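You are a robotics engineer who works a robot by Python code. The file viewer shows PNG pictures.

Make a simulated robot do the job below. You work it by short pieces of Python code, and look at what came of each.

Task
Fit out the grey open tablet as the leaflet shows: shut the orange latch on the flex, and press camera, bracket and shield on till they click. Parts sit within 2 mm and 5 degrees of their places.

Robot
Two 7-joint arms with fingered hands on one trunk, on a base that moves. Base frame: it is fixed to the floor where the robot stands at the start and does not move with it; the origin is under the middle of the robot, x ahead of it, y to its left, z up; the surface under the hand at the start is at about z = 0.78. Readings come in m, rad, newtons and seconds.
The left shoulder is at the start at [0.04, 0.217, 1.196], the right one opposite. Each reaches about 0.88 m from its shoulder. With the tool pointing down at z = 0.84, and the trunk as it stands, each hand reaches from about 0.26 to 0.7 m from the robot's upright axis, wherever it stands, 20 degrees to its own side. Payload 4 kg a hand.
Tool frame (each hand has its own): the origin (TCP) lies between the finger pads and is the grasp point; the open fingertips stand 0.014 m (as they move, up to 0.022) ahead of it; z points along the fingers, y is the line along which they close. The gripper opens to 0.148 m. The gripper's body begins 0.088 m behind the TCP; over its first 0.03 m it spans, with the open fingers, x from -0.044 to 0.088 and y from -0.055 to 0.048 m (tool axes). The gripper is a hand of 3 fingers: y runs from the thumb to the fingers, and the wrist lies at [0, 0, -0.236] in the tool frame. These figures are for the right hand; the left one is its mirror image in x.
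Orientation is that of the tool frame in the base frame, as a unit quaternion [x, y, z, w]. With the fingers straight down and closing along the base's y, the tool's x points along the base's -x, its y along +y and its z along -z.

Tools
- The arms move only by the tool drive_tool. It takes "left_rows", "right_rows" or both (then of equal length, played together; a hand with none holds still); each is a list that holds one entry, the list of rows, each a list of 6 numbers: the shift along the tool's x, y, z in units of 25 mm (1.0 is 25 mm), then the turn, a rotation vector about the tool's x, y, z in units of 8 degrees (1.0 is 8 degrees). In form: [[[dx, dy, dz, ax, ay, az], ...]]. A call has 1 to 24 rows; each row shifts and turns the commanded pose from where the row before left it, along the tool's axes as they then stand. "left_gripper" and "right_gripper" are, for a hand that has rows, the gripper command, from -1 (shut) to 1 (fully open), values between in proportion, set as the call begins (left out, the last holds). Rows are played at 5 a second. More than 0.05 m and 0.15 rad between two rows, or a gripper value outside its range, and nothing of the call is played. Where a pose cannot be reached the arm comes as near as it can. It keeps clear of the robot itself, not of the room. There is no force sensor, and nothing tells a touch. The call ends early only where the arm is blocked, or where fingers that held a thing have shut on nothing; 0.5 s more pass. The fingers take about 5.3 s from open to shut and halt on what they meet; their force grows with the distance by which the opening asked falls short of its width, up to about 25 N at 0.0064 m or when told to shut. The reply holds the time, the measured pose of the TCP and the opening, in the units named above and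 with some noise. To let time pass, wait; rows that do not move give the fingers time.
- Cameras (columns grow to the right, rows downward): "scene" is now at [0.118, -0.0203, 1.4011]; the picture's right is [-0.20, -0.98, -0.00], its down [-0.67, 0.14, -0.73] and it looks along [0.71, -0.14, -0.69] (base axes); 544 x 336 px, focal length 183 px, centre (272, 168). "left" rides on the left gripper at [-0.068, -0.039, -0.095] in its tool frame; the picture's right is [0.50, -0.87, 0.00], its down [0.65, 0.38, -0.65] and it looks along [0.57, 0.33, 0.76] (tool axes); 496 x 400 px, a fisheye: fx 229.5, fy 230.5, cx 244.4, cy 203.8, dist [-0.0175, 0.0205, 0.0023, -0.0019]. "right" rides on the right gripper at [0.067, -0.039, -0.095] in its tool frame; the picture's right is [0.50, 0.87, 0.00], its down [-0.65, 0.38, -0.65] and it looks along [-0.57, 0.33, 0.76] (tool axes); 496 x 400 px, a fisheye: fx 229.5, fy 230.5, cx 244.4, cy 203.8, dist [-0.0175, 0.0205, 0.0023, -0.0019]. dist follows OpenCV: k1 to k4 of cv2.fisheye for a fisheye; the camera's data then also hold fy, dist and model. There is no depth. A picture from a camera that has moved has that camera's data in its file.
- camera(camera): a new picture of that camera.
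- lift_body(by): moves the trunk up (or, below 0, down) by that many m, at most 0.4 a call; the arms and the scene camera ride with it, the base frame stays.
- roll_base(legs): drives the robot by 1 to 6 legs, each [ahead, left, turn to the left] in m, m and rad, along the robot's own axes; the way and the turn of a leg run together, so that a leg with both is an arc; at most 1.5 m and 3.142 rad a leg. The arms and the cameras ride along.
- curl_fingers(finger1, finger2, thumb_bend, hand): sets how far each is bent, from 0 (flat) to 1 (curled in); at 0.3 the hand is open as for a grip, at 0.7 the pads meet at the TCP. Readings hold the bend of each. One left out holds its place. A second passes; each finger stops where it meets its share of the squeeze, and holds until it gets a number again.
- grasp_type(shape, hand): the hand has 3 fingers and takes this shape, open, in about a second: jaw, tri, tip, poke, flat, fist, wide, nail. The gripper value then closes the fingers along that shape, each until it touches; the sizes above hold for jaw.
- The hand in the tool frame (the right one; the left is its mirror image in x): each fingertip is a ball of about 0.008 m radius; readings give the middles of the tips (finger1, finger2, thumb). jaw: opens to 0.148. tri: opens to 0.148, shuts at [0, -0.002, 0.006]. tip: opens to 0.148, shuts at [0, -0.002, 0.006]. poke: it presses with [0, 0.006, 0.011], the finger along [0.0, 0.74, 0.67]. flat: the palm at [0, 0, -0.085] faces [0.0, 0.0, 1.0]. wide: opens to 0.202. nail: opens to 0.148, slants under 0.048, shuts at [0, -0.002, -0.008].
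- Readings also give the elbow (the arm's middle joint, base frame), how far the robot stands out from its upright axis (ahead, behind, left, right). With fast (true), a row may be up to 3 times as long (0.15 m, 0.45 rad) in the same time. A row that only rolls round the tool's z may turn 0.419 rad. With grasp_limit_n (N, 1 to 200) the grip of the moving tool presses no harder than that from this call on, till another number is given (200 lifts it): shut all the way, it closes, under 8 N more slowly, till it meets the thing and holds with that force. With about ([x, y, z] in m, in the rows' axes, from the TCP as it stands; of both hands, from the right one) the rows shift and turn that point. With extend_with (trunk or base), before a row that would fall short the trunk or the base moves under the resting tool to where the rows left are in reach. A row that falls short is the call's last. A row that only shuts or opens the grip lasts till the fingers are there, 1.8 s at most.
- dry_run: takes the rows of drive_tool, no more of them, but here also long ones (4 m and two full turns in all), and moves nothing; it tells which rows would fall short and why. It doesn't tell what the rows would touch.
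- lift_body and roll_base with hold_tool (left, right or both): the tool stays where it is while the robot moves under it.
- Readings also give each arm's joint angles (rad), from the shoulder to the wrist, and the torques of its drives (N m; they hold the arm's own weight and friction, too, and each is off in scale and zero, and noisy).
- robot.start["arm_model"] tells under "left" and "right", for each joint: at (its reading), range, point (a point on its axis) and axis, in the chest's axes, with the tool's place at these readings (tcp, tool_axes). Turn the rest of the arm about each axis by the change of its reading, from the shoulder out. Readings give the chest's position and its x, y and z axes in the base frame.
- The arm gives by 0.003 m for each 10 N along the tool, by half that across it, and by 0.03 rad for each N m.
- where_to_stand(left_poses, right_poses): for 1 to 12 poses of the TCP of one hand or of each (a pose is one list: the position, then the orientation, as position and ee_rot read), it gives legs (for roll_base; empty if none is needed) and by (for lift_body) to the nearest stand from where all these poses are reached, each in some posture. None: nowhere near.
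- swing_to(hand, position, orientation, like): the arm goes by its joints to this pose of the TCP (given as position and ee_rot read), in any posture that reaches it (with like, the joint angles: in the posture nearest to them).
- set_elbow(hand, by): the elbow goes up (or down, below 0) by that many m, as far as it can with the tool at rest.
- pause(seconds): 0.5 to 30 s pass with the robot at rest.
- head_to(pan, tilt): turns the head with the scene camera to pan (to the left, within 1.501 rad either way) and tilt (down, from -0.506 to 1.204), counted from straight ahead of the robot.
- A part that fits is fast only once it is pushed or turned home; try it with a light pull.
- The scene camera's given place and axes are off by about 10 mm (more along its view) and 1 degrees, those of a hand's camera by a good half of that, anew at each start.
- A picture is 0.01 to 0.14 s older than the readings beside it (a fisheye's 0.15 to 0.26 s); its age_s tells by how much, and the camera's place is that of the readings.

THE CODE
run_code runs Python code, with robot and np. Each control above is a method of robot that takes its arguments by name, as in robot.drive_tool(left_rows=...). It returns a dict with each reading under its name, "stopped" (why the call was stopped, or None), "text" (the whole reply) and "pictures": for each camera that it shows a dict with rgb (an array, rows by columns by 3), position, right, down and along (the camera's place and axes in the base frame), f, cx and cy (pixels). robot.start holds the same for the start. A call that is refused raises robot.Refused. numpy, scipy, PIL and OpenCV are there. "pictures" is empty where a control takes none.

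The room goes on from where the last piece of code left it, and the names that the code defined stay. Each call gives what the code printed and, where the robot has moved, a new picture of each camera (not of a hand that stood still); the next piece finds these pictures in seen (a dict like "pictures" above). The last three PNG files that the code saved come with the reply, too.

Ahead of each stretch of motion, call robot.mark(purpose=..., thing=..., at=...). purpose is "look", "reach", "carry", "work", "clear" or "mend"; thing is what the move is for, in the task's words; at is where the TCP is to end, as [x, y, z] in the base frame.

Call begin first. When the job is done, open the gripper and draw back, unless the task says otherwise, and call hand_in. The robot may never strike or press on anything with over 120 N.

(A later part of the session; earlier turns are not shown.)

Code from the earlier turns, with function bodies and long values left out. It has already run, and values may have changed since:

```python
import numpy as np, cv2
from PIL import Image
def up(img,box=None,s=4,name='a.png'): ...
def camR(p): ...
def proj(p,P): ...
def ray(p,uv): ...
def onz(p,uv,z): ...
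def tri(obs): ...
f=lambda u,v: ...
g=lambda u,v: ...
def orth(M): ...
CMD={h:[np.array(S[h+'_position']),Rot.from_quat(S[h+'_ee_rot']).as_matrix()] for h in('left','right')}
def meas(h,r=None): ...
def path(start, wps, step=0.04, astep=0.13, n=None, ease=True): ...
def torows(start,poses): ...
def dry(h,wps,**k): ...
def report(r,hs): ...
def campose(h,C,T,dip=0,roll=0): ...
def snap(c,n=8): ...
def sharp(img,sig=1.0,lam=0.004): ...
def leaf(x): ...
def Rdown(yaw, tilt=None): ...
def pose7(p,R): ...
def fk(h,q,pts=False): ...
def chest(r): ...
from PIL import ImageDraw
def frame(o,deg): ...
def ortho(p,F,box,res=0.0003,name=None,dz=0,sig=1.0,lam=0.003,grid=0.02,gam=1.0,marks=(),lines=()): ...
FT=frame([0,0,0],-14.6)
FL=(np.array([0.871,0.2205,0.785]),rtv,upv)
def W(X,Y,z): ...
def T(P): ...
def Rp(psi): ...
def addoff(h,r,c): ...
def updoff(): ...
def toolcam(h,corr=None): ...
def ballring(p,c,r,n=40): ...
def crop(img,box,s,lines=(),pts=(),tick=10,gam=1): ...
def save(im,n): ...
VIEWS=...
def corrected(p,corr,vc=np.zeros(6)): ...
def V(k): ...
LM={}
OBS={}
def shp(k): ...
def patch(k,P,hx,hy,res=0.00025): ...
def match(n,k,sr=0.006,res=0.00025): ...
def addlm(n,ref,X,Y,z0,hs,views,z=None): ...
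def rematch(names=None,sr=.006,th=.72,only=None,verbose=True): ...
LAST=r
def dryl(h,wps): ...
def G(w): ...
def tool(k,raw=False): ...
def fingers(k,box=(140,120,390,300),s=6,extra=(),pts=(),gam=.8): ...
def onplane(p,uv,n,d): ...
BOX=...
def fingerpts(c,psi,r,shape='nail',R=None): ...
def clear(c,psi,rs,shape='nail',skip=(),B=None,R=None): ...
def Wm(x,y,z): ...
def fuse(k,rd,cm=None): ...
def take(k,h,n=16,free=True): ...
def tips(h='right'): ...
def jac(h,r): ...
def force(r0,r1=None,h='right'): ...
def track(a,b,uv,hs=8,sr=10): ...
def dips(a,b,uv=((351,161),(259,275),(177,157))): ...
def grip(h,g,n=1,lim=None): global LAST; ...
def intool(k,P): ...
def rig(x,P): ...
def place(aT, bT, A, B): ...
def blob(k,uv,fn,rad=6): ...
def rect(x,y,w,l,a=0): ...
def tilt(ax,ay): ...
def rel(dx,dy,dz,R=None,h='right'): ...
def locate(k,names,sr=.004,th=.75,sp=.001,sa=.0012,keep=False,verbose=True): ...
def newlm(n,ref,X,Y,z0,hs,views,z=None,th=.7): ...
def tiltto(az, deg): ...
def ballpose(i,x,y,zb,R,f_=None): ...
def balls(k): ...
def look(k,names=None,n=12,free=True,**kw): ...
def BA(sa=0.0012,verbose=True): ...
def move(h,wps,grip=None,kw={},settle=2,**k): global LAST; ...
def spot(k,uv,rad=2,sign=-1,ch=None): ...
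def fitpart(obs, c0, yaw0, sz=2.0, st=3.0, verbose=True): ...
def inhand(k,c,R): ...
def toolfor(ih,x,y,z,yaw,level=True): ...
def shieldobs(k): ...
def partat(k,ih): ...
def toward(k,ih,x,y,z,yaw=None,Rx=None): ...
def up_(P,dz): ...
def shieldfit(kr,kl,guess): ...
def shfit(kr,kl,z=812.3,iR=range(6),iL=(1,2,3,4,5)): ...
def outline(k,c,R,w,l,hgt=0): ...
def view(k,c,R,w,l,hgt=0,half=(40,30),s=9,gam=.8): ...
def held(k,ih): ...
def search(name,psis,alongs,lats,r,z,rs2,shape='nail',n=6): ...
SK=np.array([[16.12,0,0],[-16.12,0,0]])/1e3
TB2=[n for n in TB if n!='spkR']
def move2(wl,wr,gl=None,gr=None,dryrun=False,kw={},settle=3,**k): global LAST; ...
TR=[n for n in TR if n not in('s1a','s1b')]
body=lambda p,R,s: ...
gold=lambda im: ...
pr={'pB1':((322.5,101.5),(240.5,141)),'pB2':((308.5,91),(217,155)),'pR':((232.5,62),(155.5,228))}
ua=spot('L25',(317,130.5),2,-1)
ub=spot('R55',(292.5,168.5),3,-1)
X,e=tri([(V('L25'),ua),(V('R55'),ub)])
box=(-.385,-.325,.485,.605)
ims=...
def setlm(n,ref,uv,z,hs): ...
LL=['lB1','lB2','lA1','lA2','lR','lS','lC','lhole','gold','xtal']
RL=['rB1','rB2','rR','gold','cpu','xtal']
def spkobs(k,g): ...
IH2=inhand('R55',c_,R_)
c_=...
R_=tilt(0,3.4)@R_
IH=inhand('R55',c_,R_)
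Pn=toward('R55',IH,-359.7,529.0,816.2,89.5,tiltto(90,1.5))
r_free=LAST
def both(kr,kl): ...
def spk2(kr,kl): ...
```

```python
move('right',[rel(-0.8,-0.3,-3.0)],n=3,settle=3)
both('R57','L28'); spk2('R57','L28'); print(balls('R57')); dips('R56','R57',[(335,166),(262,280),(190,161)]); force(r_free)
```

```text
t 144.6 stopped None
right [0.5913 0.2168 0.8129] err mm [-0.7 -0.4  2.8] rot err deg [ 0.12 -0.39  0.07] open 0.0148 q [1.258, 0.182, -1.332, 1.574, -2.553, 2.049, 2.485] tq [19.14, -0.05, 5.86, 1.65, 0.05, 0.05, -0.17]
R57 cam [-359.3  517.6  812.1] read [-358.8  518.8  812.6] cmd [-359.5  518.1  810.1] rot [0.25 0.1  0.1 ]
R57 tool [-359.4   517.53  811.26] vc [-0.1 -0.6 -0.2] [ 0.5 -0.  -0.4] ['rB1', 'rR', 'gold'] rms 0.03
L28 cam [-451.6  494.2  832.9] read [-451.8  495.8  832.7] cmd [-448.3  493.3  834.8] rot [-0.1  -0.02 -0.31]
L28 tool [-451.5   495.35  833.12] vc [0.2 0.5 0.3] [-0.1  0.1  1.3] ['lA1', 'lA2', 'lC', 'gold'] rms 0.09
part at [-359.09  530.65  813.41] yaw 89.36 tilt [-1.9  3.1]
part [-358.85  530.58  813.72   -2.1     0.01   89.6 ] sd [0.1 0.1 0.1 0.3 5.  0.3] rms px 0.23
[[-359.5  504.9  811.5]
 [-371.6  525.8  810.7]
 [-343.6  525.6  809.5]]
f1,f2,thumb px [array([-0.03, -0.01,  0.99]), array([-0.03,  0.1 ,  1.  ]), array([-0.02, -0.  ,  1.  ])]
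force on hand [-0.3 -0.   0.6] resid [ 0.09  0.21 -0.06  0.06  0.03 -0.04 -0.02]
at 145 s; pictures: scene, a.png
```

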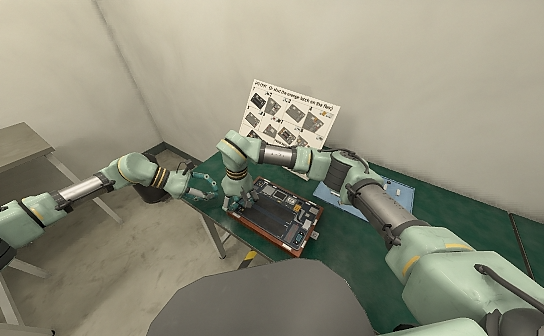

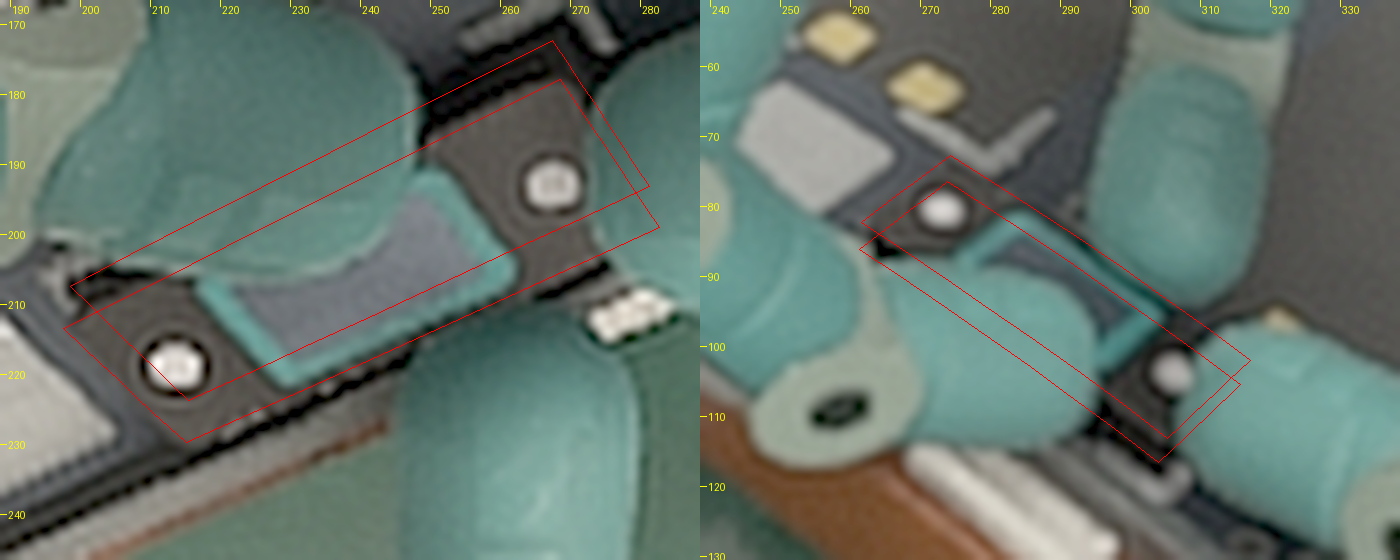

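```python
move('right',[rel(0,-0.9,-0.8)],n=2,settle=3)
both('R58','L29'); spk2('R58','L29'); print(balls('R58')); dips('R56','R58',[(335,166),(262,280),(190,161)]); force(r_free)
```

```text
t 145.8 stopped None
right [0.5923 0.2182 0.8116] err mm [1.2 0.7 2.3] rot err deg [ 0.12 -0.39  0.07] open 0.0147 q [1.257, 0.178, -1.332, 1.573, -2.555, 2.047, 2.485] tq [17.91, 0.12, 5.37, 1.64, 0.14, 0.0, -0.18]
R58 cam [-360.5  517.2  811.1] read [-360.5  519.4  811.3] cmd [-359.5  517.2  809.3] rot [0.32 0.24 0.14]
R58 tool [-360.08  516.99  810.82] vc [-0.  -0.8  0.4] [ 0.5  0.3 -1. ] ['rB1', 'rR', 'gold'] rms 0.04
L29 cam [-451.5  494.3  832.9] read [-451.7  495.9  832.8] cmd [-448.3  493.3  834.8] rot [-0.1  -0.01 -0.31]
L29 tool [-451.39  495.36  833.17] vc [0.2 0.5 0.3] [0.1 0.4 1.6] ['lA1', 'lA2', 'lC', 'lhole', 'gold'] rms 0.07
part at [-359.77  530.11  812.98] yaw 89.37 tilt [-1.8  3.2]
part [-359.18  530.13  813.36   -2.25    0.     89.91] sd [0.1 0.1 0.1 0.3 5.  0.3] rms px 0.28
[[-359.3  504.   811.3]
 [-372.3  525.3  810.3]
 [-344.1  526.   808.2]]
f1,f2,thumb px [array([-0.57, -1.58,  0.95]), array([-0.12,  0.2 ,  0.99]), array([-0.29, -0.21,  0.99])]
force on hand [-0.   0.5  2.7] resid [-0.13  0.55  0.05  0.14  0.06 -0.07 -0.03]
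at 146 s; pictures: scene, a.png
```

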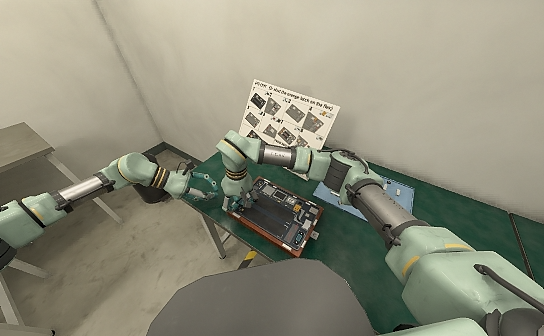

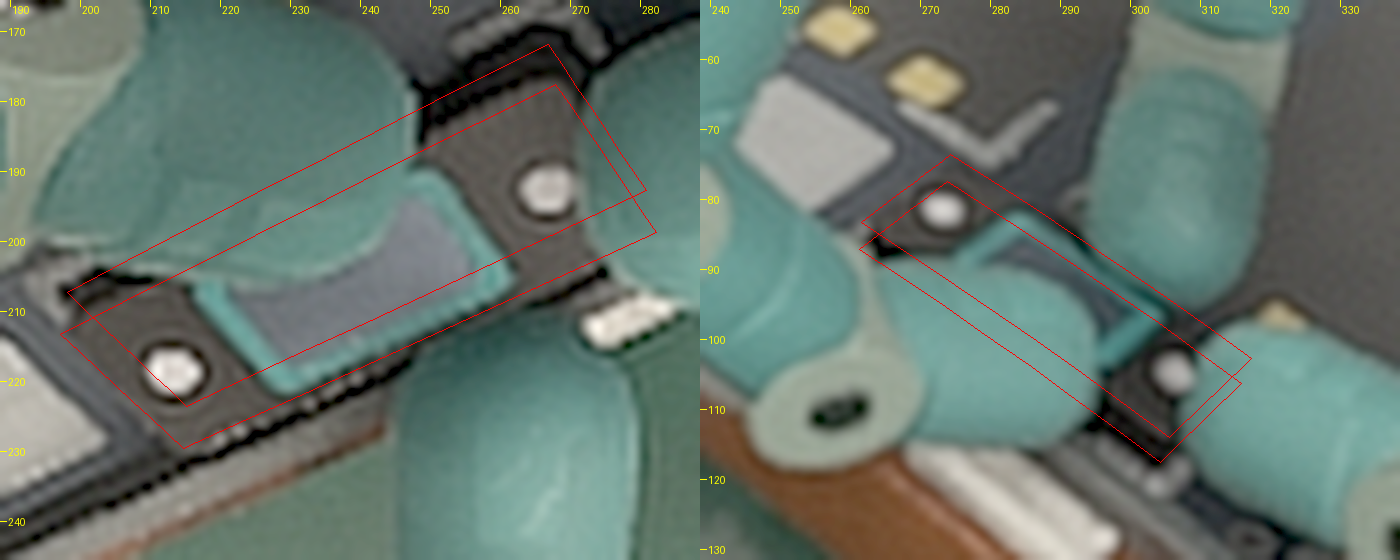

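```python
robot.mark(purpose='clear',thing='speaker',at=[float(x) for x in CMD['right'][0]+[0,0,.02]])
grip('right',G(0.024),3)
both('R59','L30')
c_,R_=fitpart(sum([spkobs(k,proj(V(k),Wm(-359.1,530,810.6)+SK@held('R58',IH)[1].T)) for k in('R59','L30')],[]),[-359.1,530,810.5],89.7,sz=3,st=5)
save(np.hstack([view(k,c_,R_,41.3,15.3,4.5,half=(50,40),s=7,gam=.6) for k in('R59','L30')]),'a.png')
```

```text
t 147.4 stopped None
right [0.5907 0.2167 0.8114] err mm [-0.4 -0.8  2.1] rot err deg [ 0.12 -0.39  0.07] open 0.0239 q [1.255, 0.178, -1.333, 1.574, -2.555, 2.047, 2.487] tq [18.76, 0.65, 5.54, 1.22, -0.17, -0.12, -0.17]
tips r [18.5 19.9 22.1] z [-8.  -9.  -7.2] bend [0.7, 0.69, 0.56] open 0.0239
R59 cam [-358.5  517.3  811.6] read [-358.6  518.2  811.1] cmd [-359.5  517.2  809.3] rot [0.29 0.26 0.04]
R59 tool [-359.63  516.1   810.11] vc [-0.8 -1.3 -0.4] [-0.4  0.1  0.7] ['rB1', 'rR', 'gold'] rms 0.05
L30 cam [-451.6  494.2  833. ] read [-451.8  495.7  832.8] cmd [-448.3  493.3  834.8] rot [-0.09 -0.01 -0.3 ]
L30 tool [-451.72  495.11  833.36] vc [-0.1  0.3  0.4] [-0.4 -0.2  0.7] ['lB1', 'lA1', 'lA2', 'lC', 'gold'] rms 0.1
part [-359.3   529.87  810.66   -0.05   -0.     89.38] sd [0.1 0.1 0.1 0.3 5.  0.3] rms px 0.26
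at 147 s; pictures: scene, right, a.png
```

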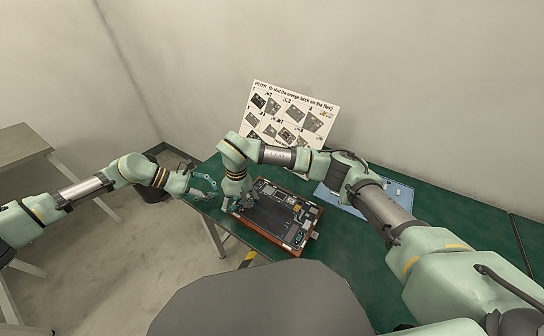

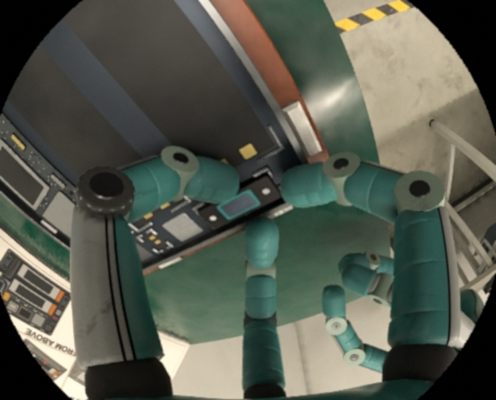

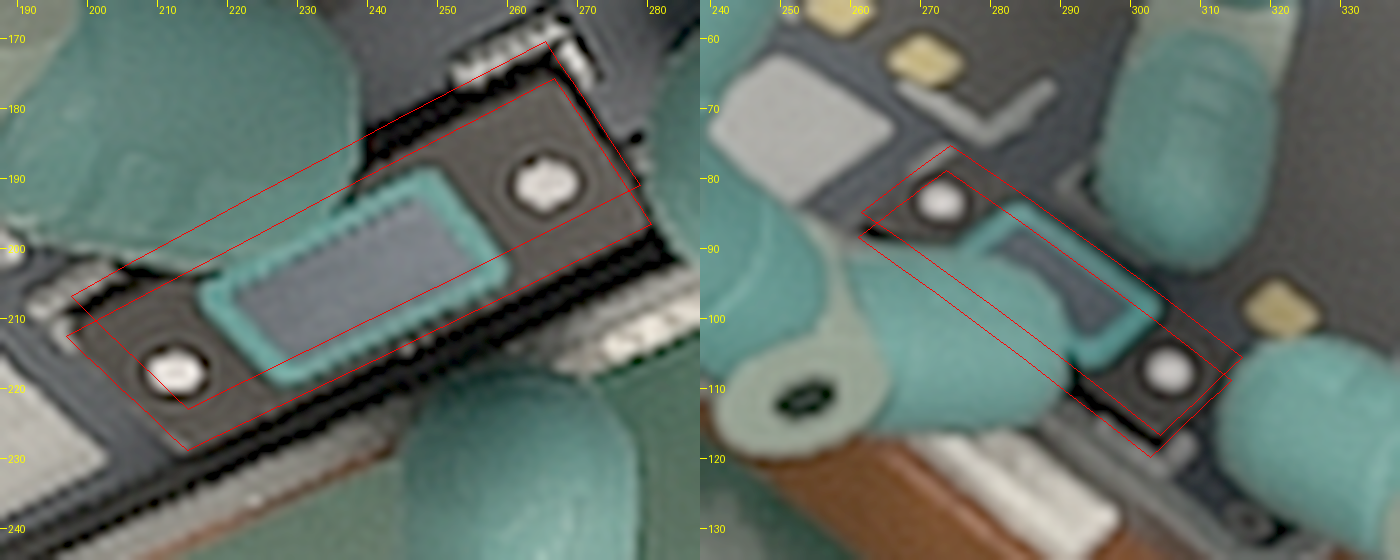

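```python
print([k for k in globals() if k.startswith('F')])
print([(k,np.round(T(V(k)['position'])*1e3).astype(int).tolist()) for k in VIEWS if k[0]=='R' and T(V(k)['position'])[1]>.66])
save(crop(sharp(VIEWS['L3'][1]['avg']),(0,0,496,400),3),'a.png')
```

```text
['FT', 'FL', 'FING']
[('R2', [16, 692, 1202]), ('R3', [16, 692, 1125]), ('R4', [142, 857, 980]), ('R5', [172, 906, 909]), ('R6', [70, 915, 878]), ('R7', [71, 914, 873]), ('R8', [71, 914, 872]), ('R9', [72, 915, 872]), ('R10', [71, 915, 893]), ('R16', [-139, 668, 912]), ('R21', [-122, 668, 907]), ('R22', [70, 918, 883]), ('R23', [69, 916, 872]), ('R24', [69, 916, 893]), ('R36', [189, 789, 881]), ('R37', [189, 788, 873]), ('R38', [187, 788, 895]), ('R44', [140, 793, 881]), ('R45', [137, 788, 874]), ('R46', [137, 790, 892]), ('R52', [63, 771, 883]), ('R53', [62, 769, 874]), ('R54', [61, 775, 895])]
at 147 s; pictures: a.png
```

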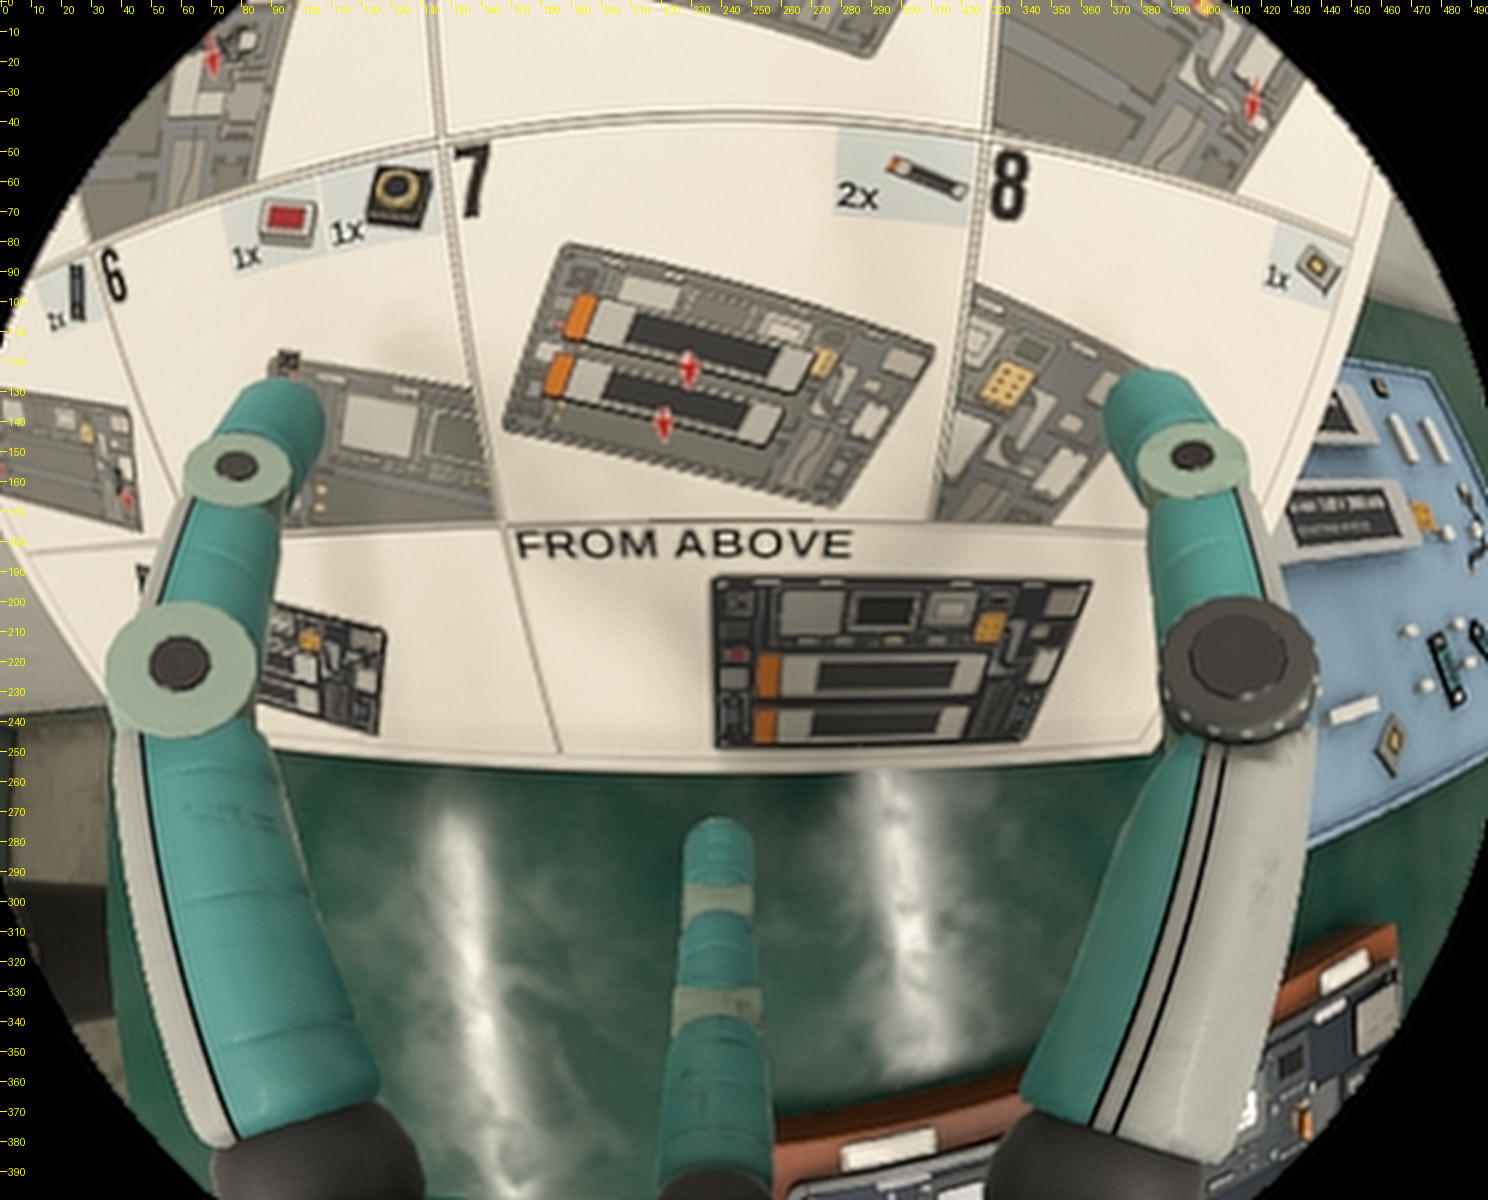

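```python
save(crop(sharp(VIEWS['L3'][1]['avg'],1,.002),(75,45,155,90),14),'a.png')
def cropat(k,P,hw=14,s=10,gam=.8):
    u=proj(V(k),P).round().astype(int)
    if not(hw<=u[0]<496-hw and hw<=u[1]<400-hw): return np.zeros((2*hw*s,2*hw*s,3),np.uint8)
    im=Image.fromarray(np.array(crop(sharp(VIEWS[k][1]['avg'],1,.003),(u[0]-hw,u[1]-hw,u[0]+hw,u[1]+hw),s,gam=gam))); ImageDraw.Draw(im).text((30,20),k,fill=(255,0,0)); return np.array(im)
def grid(ims,n):
    ims=list(ims)+[ims[0]*0]*(-len(ims)%n); return np.vstack([np.hstack(ims[i:i+n]) for i in range(0,len(ims),n)])
ks=['R3','R4','R5','R6','R10','R22','R24','R36','R38','R44','R46','R52','R53','R54','L3']
save(grid([cropat(k,Wm(63,941.5,787),18,8) for k in ks],5),'b.png')
save(grid([cropat(k,Wm(-142.9,810.9,786),18,8) for k in ks],5),'c.png')
```

```text
at 147 s; pictures: a.png, b.png, c.png
```

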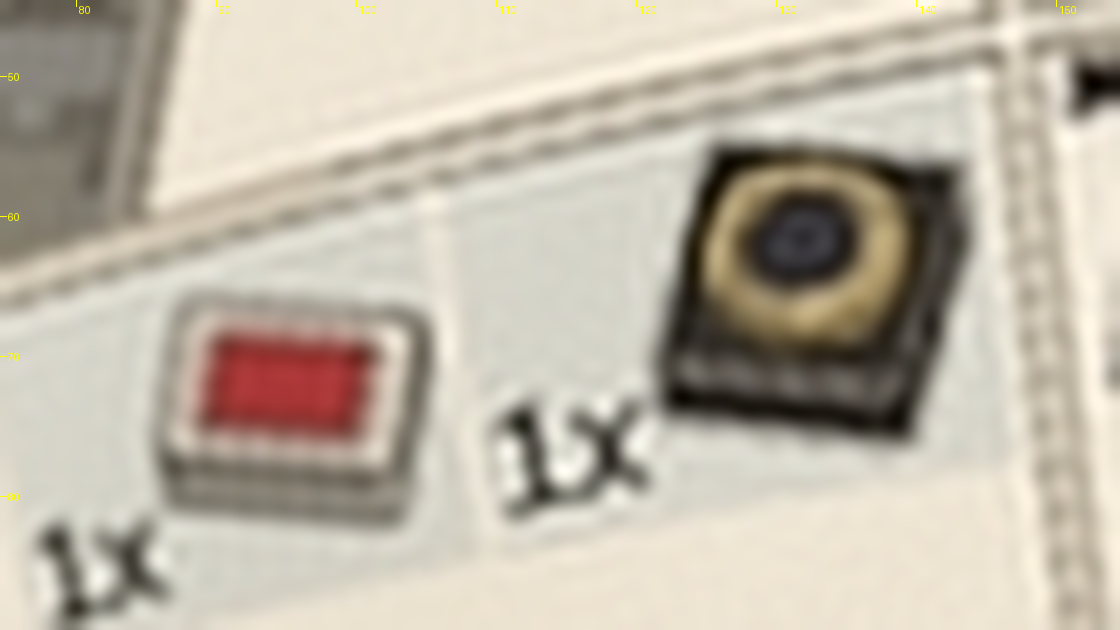

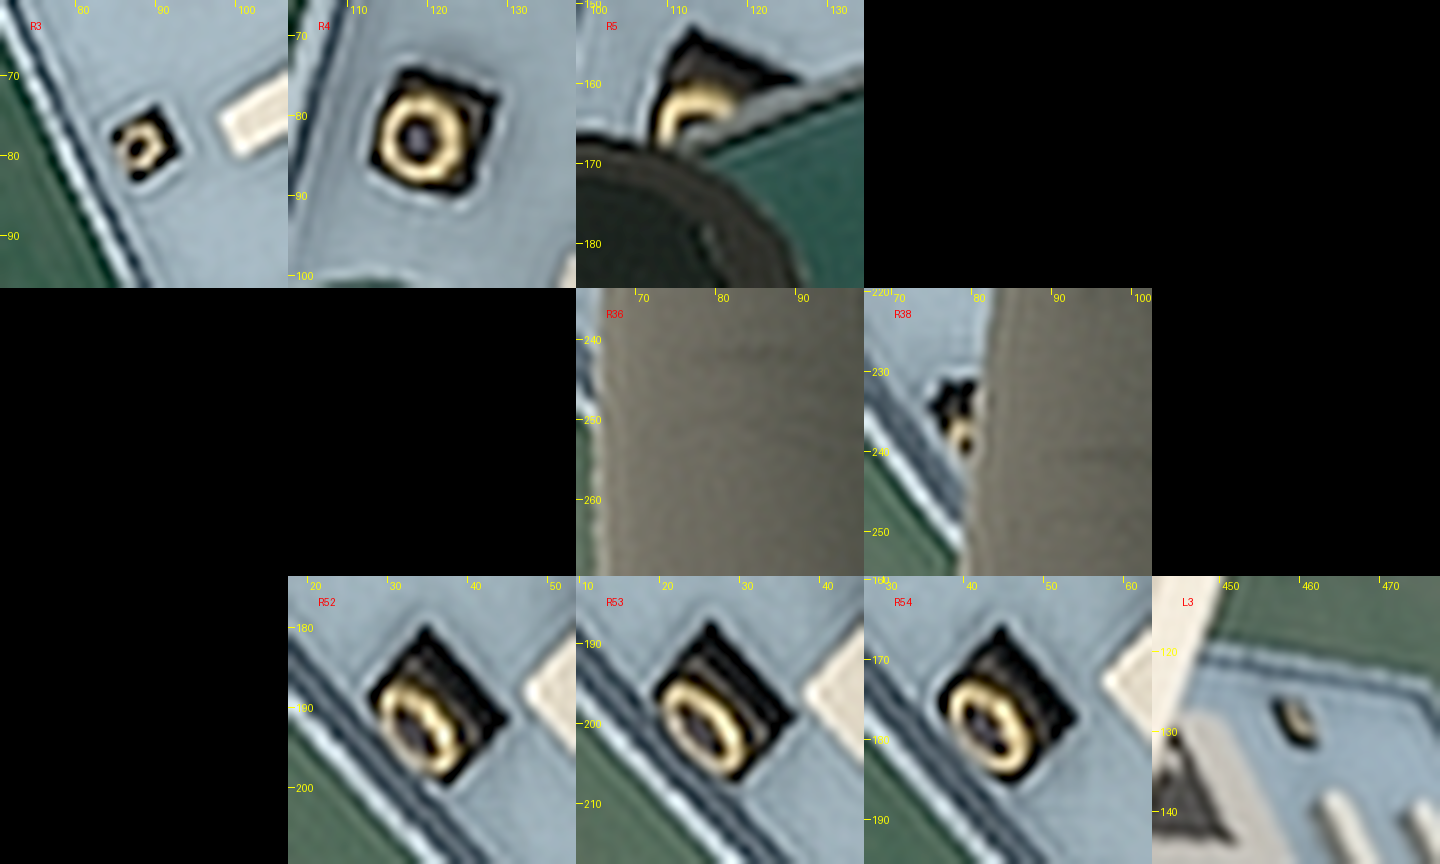

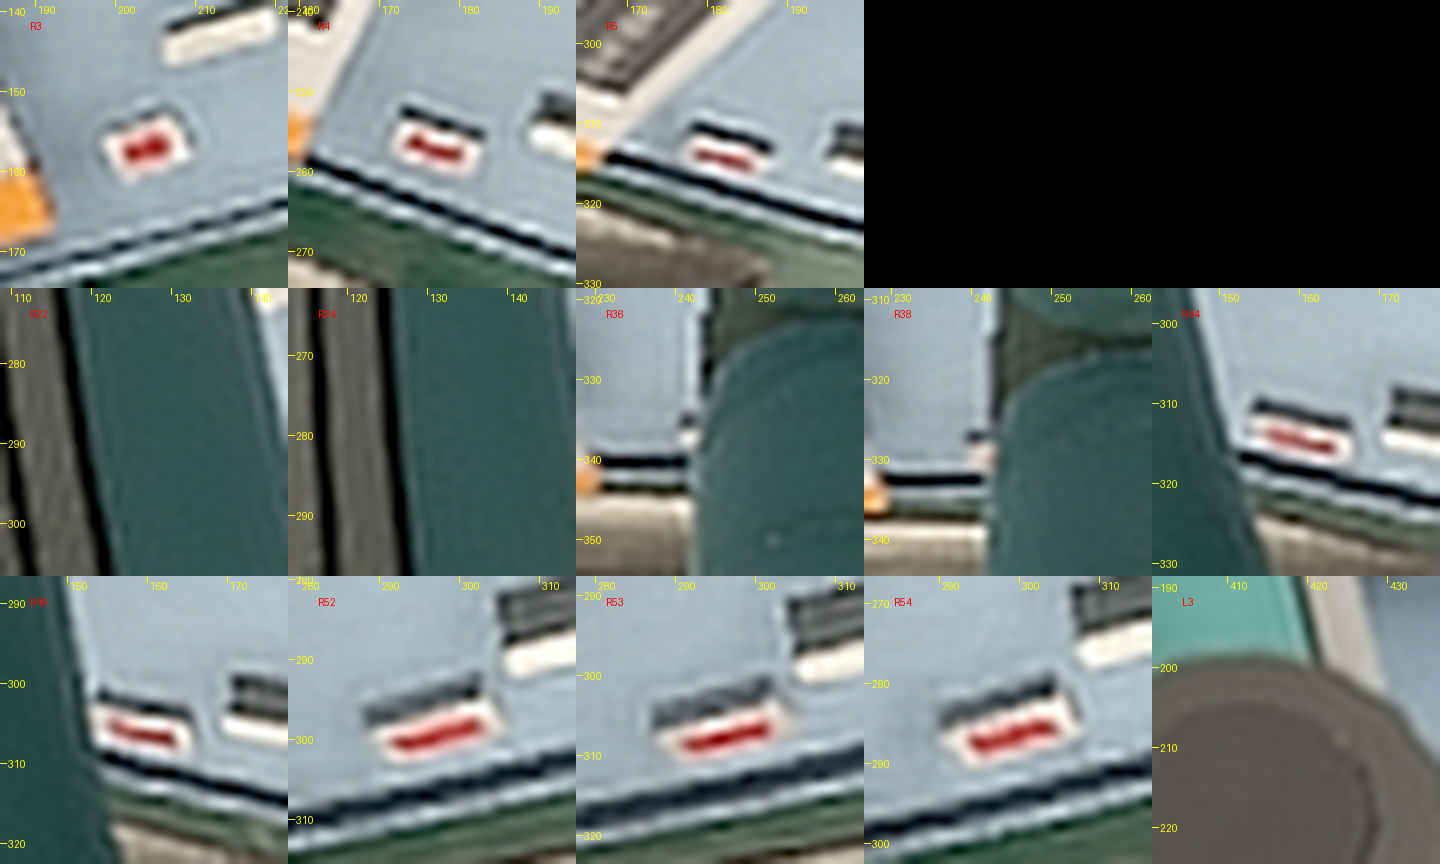

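```python
BOX.pop('spk1',None)
ims=[ortho(V(k),FT,(-.175,-.105,.77,.85),.00018,None,dz=0.7871-FT[0][2],grid=.01,lines=[rect(-142.9,810.9,10.5,15,3)]) for k in('R3','R4','R54')]
save(np.hstack(ims),'a.png')
BOX['red']=(-142.9,810.9,10.5,15,3,787.2); BOX['bat1']=(-69.5,854.7,162,41.5,-.5,795.6); BOX['bat2']=(-69.5,918,162,41.5,-.5,795.6)
for psi in (3,18,33,48,63,78,93,108):
    print(psi,[ (s,clear([-142.9,810.9+s,783.6],psi,[17]),clear([-142.9,810.9+s,783.6],psi,[11],skip=['red'])[0]) for s in((-1.4,) if psi<63 else (1.4,))])
TBOX={'wallL':(-371.3,575,3.4,170,-.3,811),'wallF':(-247,657,255,3.4,-.3,811),'wallN':(-247,492,255,3.4,-.3,811),'ribA':(-344.5,586.5,2,13,0,808),'ribA2':(-338,592.5,15,2,0,808),'cable':(-344,620,3,52,0,808.5),'g1':(-359.5,567.5,18,18.5,0,807.5),'g2':(-359,611,18,14,0,807.5)}
for psi,dx in((120,1.4),(60,-1.4)): print(psi,clear([-357+dx,591.6,807],psi,[11,16],B=TBOX))
```

```text
3 [(-1.4, [('bat1', -1.2), ('red', 0.0), ('rimL', 1.3)], ('bat1', -1.3))]
18 [(-1.4, [('rimL', -1.1), ('red', 0.7), ('bat1', 4.8)], ('rimL', 0.7))]
33 [(-1.4, [('bat1', -3.0), ('rimL', -2.4), ('red', 2.4)], ('rimL', -0.5))]
48 [(-1.4, [('bat1', -6.5), ('rimL', -3.0), ('red', 0.6)], ('bat1', -4.6))]
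63 [(1.4, [('bat1', -8.4), ('b11', -3.1), ('rimL', -3.1)], ('bat1', -7.2))]
78 [(1.4, [('bat1', -8.4), ('b11', -5.4), ('rimL', -2.8)], ('bat1', -7.8))]
93 [(1.4, [('bat1', -8.4), ('b11', -3.9), ('rimL', -1.9)], ('bat1', -7.8))]
108 [(1.4, [('bat1', -8.3), ('rimL', -0.2), ('red', 0.6)], ('bat1', -7.7))]
120 [('wallL', -1.4), ('cable', -1.1), ('ribA', -1.0)]
60 [('wallL', -4.0), ('g2', -0.5), ('g1', -0.4)]
at 147 s; pictures: a.png
```

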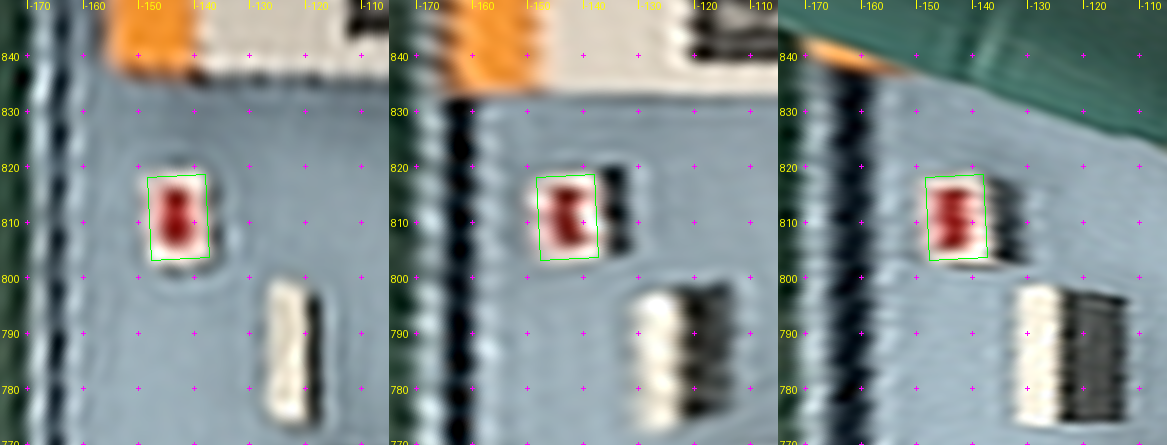

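```python
print([np.round(T(x)*(1e3 if i==0 else 1),3) for i,x in enumerate(FL)])
n_=np.cross(FL[1],FL[2])
save(crop(sharp(VIEWS['R3'][1]['avg']),(0,0,496,400),3),'a.png')
ortho(V('R3'),FT,(-.40,.16,.68,1.0),.0004,'b.png',dz=0.783-FT[0][2],grid=.04);
for psi in(18,22,26):
  for tl in (0,3):
    R=tiltto(psi-60,tl)@Rp(psi); print(psi,tl,clear([-142.9,809.9,783.8],psi,[16.5],R=R),clear([-142.9,809.9,783.8],psi,[13.5],skip=['red'],R=R))
```

```text
[array([-432.932,  787.293,  785.   ]), array([ 0.993, -0.119,  0.   ]), array([0.059, 0.496, 0.866])]
18 0 [('rimL', -0.8), ('red', 0.5), ('bat1', 4.6)] [('rimL', 0.1), ('bat1', 4.8), ('b11', 8.3)]
18 3 [('rimL', 0.5), ('red', 0.7), ('bat1', 4.9)] [('rimL', 1.5), ('bat1', 4.8), ('b11', 8.0)]
22 0 [('rimL', -1.2), ('red', 0.9), ('bat1', 2.3)] [('rimL', -0.3), ('bat1', 3.4), ('b11', 9.3)]
22 3 [('rimL', 0.1), ('red', 1.0), ('bat1', 2.5)] [('rimL', 1.0), ('bat1', 3.6), ('b11', 8.9)]
26 0 [('rimL', -1.5), ('bat1', 0.2), ('red', 1.3)] [('rimL', -0.6), ('bat1', 1.4), ('b11', 10.2)]
26 3 [('rimL', -0.3), ('bat1', 0.2), ('red', 1.4)] [('rimL', 0.6), ('bat1', 1.5), ('b11', 9.9)]
at 147 s; pictures: a.png, b.png
```

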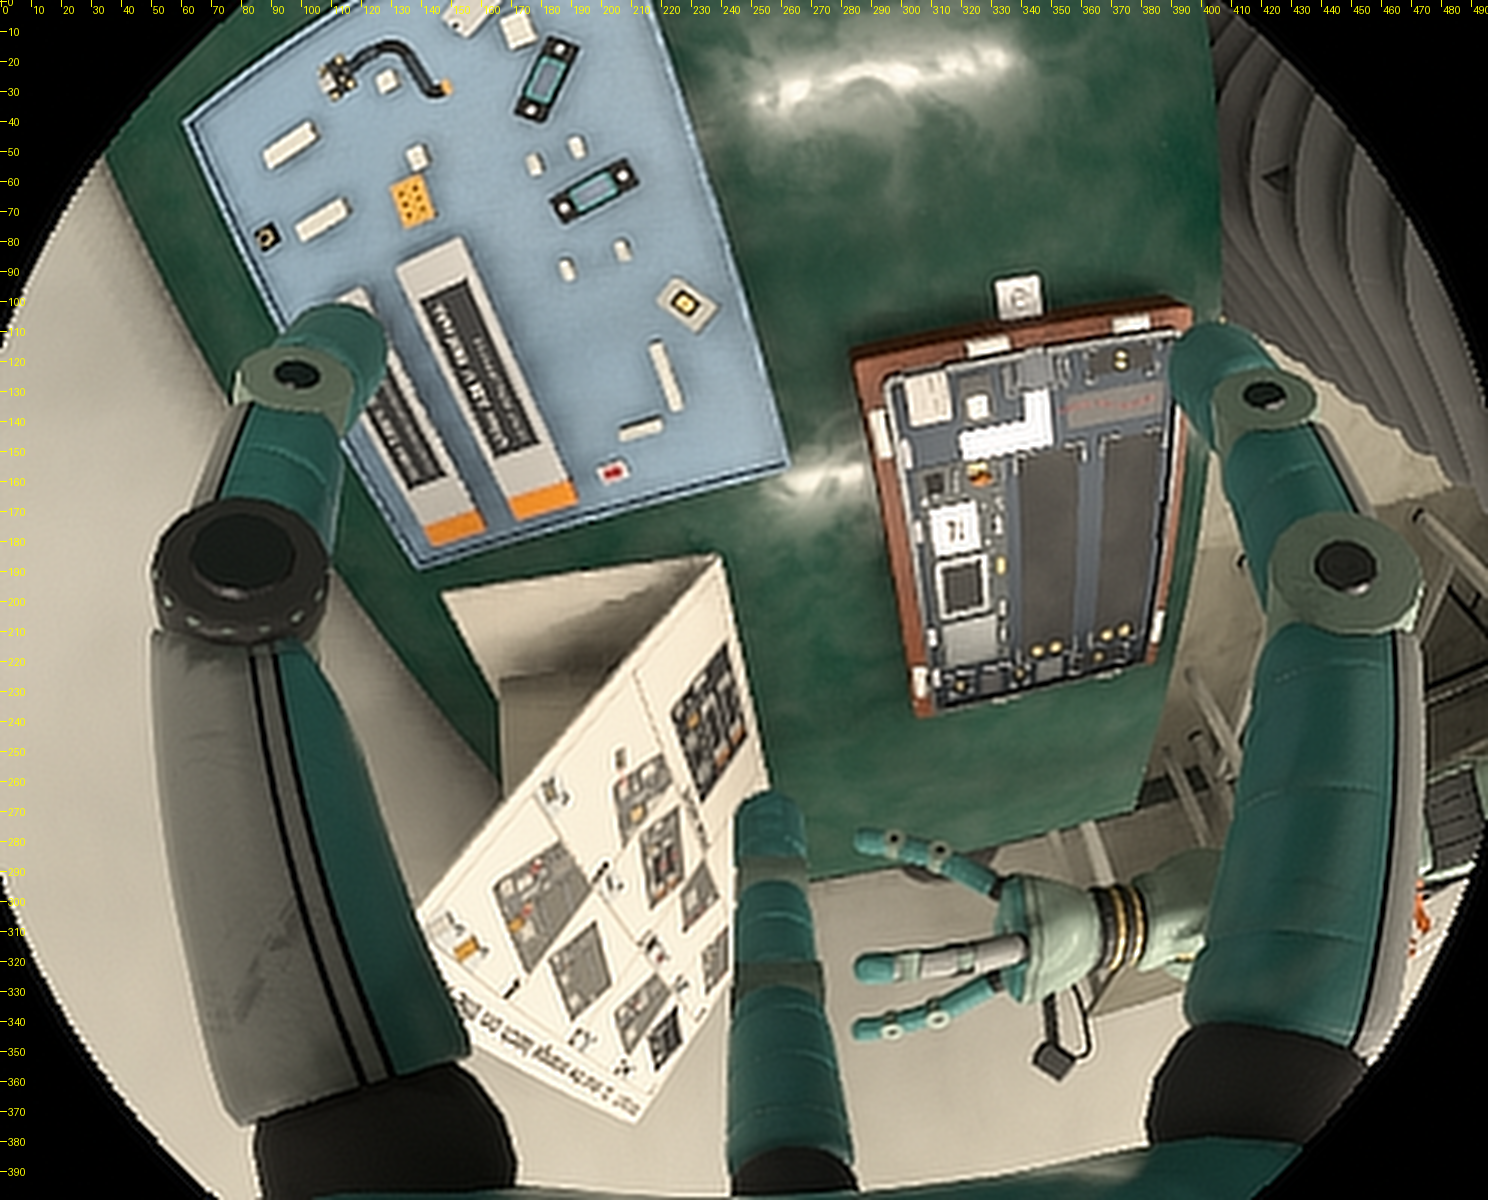

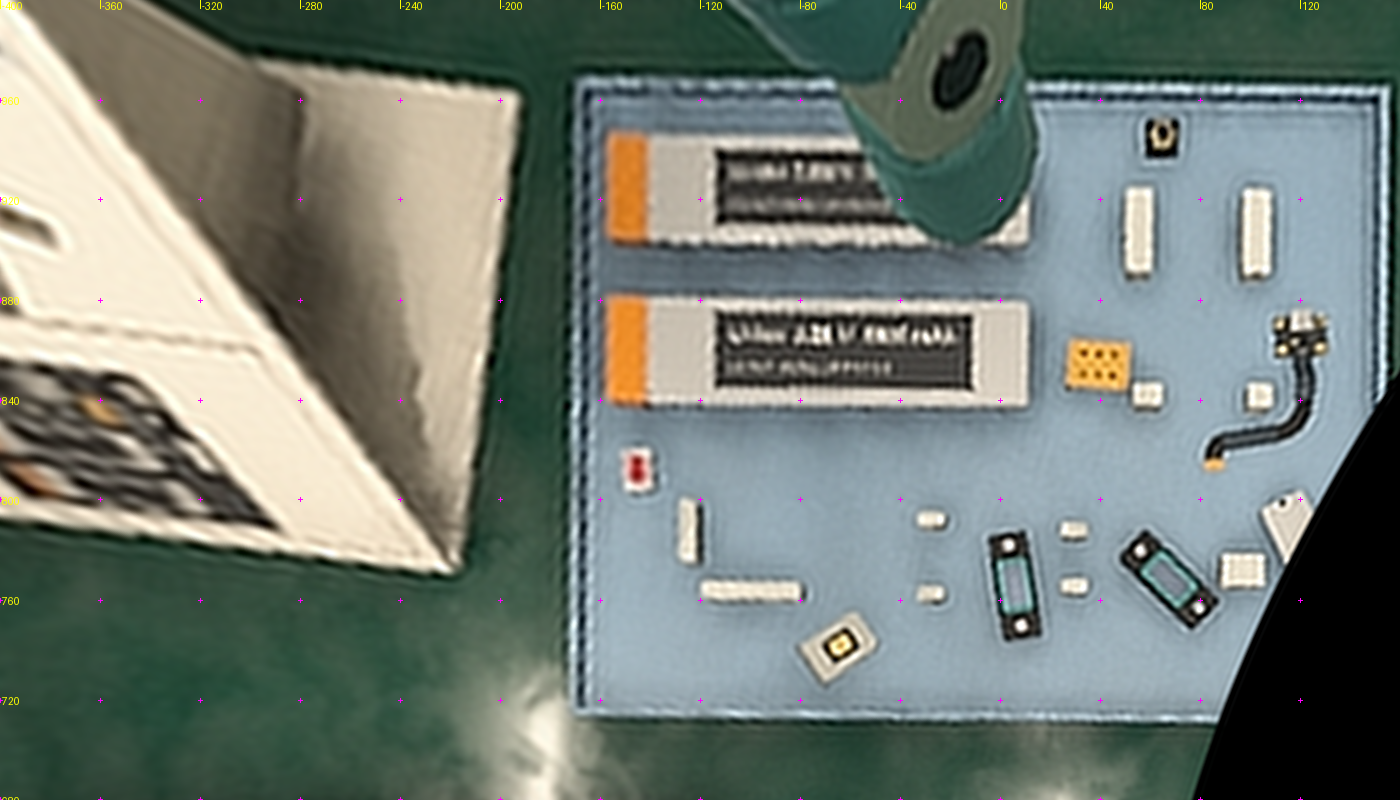

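```python
Rr=tiltto(-40,3)@Rp(20)
wps=[rel(0,0,24),(Wm(-230,610,845),Rp(24)),(Wm(-138,720,838),Rr),(Wm(-139,800,822),Rr),(Wm(-142.9,809.5,806),Rr),(Wm(-142.9,809.5,797),Rr)]
dry('right',wps,n=19)
robot.mark(purpose='reach',thing='red part',at=[float(x) for x in Wm(-142.9,809.9,784)])
move('right',wps,n=19,settle=4)
look('R60',TR,sp=.002,sa=.002); take('L31','left'); locate('L31',LL,sp=.002,sa=.002); print(balls('R60'))
save(fingers('R60'),'a.png')
ortho(V('R60'),FT,(-.185,-.095,.76,.86),.00012,'b.png',dz=0.7871-FT[0][2],grid=.01,lines=[rect(-142.9,810.9,10.5,15,3)]);
```

```text
every row is in reach
right fingertips at the last pose, as now bent (base frame): [[0.801, -0.059, 0.805], [0.834, -0.054, 0.808], [0.82, -0.087, 0.804]]
t 152.6 stopped None
right [ 0.8193 -0.0651  0.7988] err mm [-0.1  0.7  1.8] rot err deg [ 0.33 -0.1   0.34] open 0.0245 q [1.234, 0.857, -1.283, 1.524, -2.412, 1.862, 2.023] tq [17.33, 3.54, 6.31, 0.8, -0.13, -0.02, -0.1]
R60 cam [-144.4  810.4  798.2] read [-143.5  810.5  798.5] cmd [-142.9  809.5  797. ] rot [0.  0.2 0.3]
R60 tool [-142.57  809.88  797.07] vc [ 1.  -0.2 -0.7] [-0.1  0.1 -0. ] ['t_red'] rms 0.01
L31 cam [-450.7  494.3  832.8] read [-449.7  496.3  832.9] cmd [-448.3  493.3  834.8] rot [-0.25 -0.01 -0.29]
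L31 tool [-450.94  495.97  833.41] vc [-0.6  0.8  0.5] [ 0.1 -0.4  1.2] ['lB1', 'lB2', 'lA1', 'lA2', 'lR', 'lC', 'lhole', 'gold', 'xtal'] rms 0.06
[[-145.9  790.1  796.6]
 [-157.6  822.8  797.3]
 [-123.5  816.6  797. ]]
at 153 s; pictures: scene, right, a.png, b.png
```

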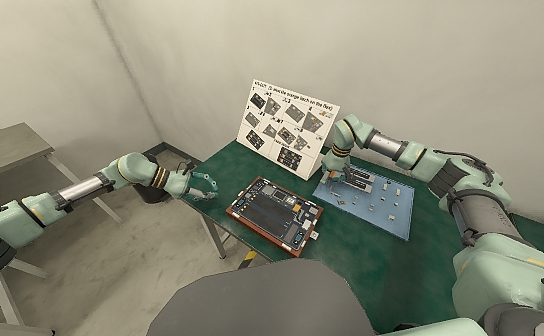

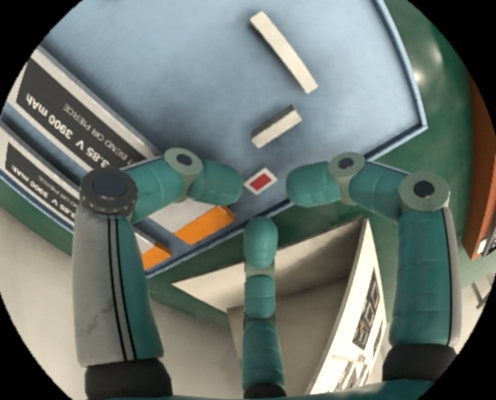

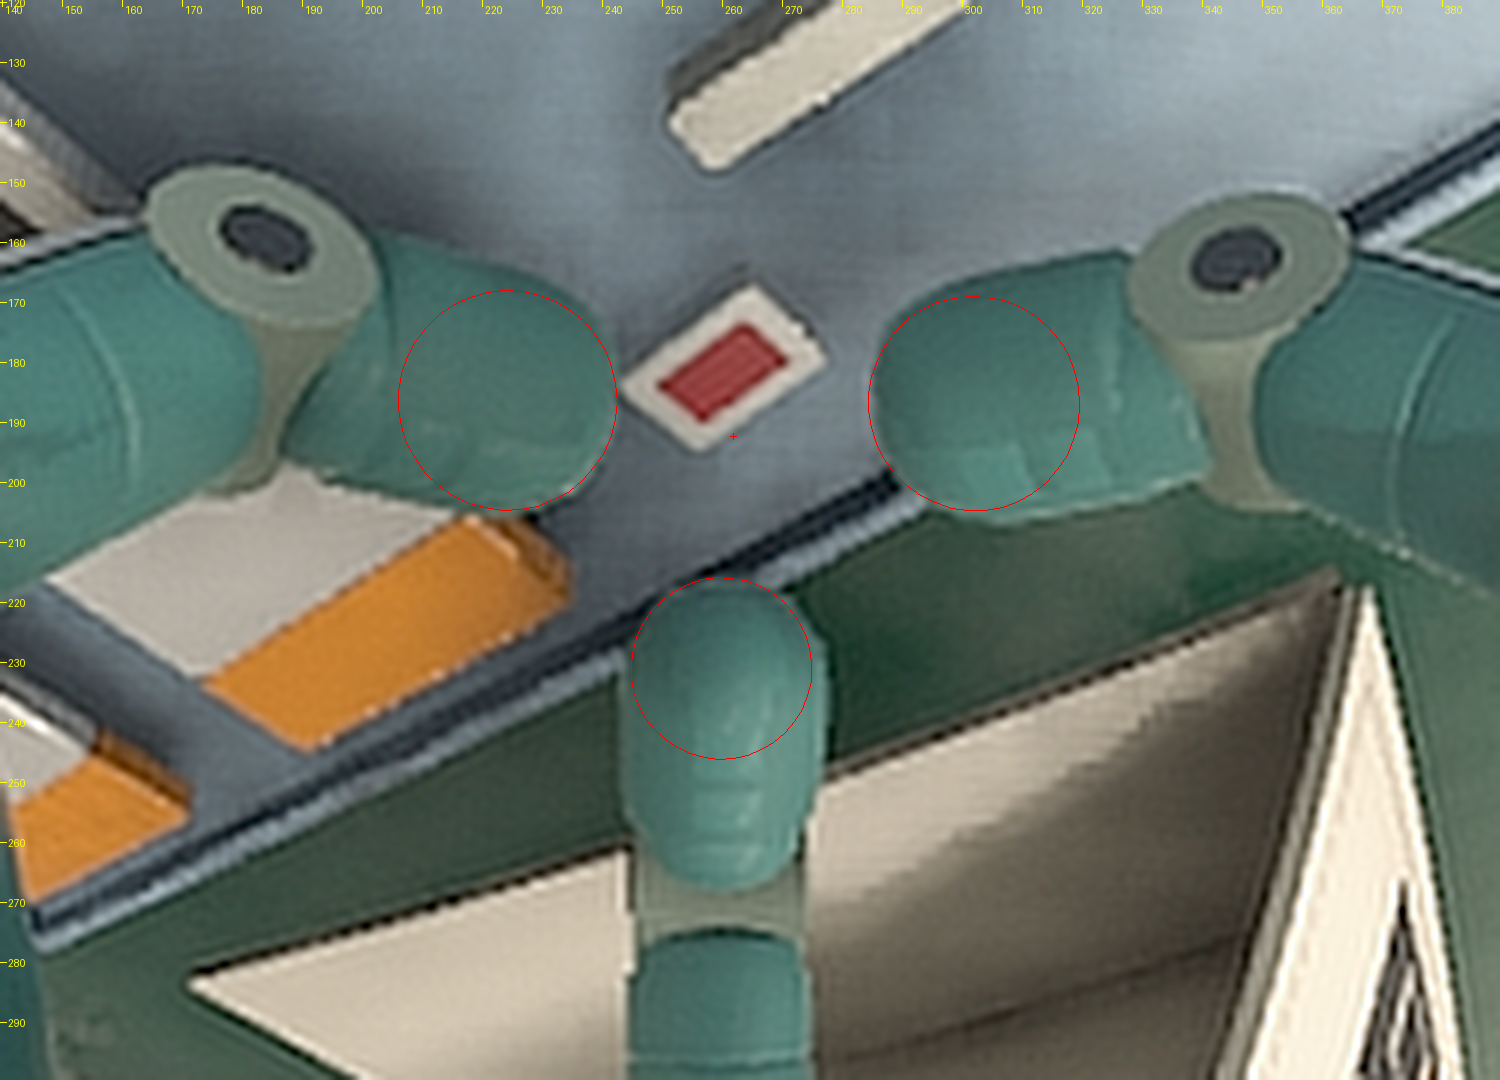

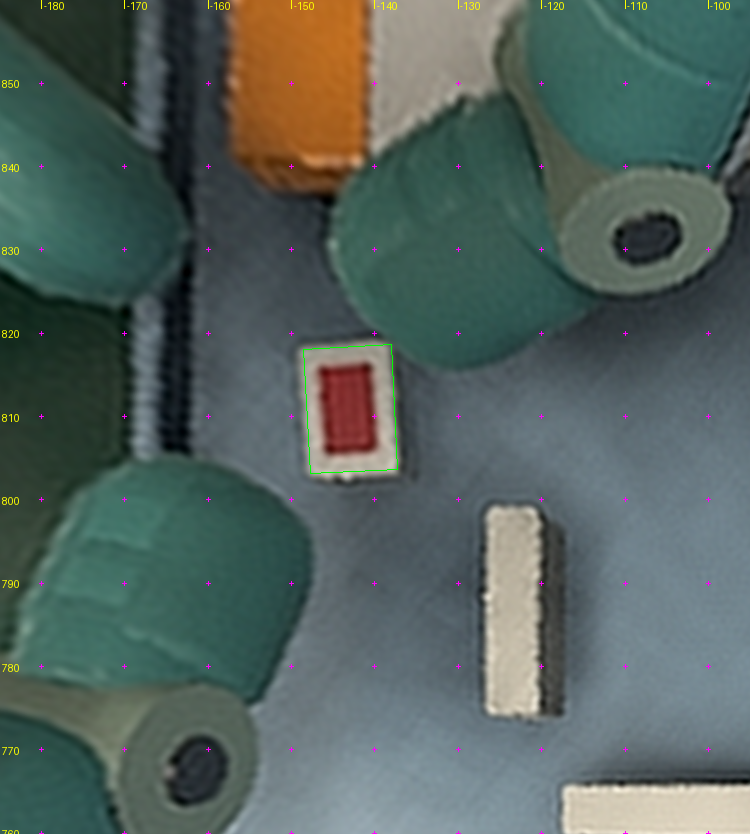

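```python
r_free=LAST
move('right',[rel(-0.3,0.2,-13.0)],grip=G(0.018),n=4,settle=3); tips()
look('R61',TR,sp=.002,sa=.002); print(balls('R61')); force(r_free)
save(fingers('R61'),'a.png')
```

```text
t 154.1 stopped None
right [ 0.8182 -0.0656  0.7845] err mm [-1.5 -0.1  0.5] rot err deg [ 0.33 -0.1   0.34] open 0.0181 q [1.204, 0.85, -1.279, 1.511, -2.416, 1.833, 2.03] tq [17.68, 4.2, 6.17, 0.81, -0.08, 0.01, -0.19]
tips r [16.9 17.  16.8] z [-9.  -8.4 -7.7] bend [0.71, 0.71, 0.58] open 0.0181
R61 cam [-143.6  809.5  784.4] read [-142.8  809.5  784.2] cmd [-143.2  809.7  784. ] rot [-0.02  0.21  0.31]
no landmarks
[[-145.5  792.6  784.7]
 [-155.4  820.8  785.5]
 [-127.   814.7  783.4]]
force on hand [-0.6  0.1 -0.5] resid [ 0.23  0.36 -0.17  0.04  0.06 -0.06 -0.09]
at 154 s; pictures: scene, right, a.png
```

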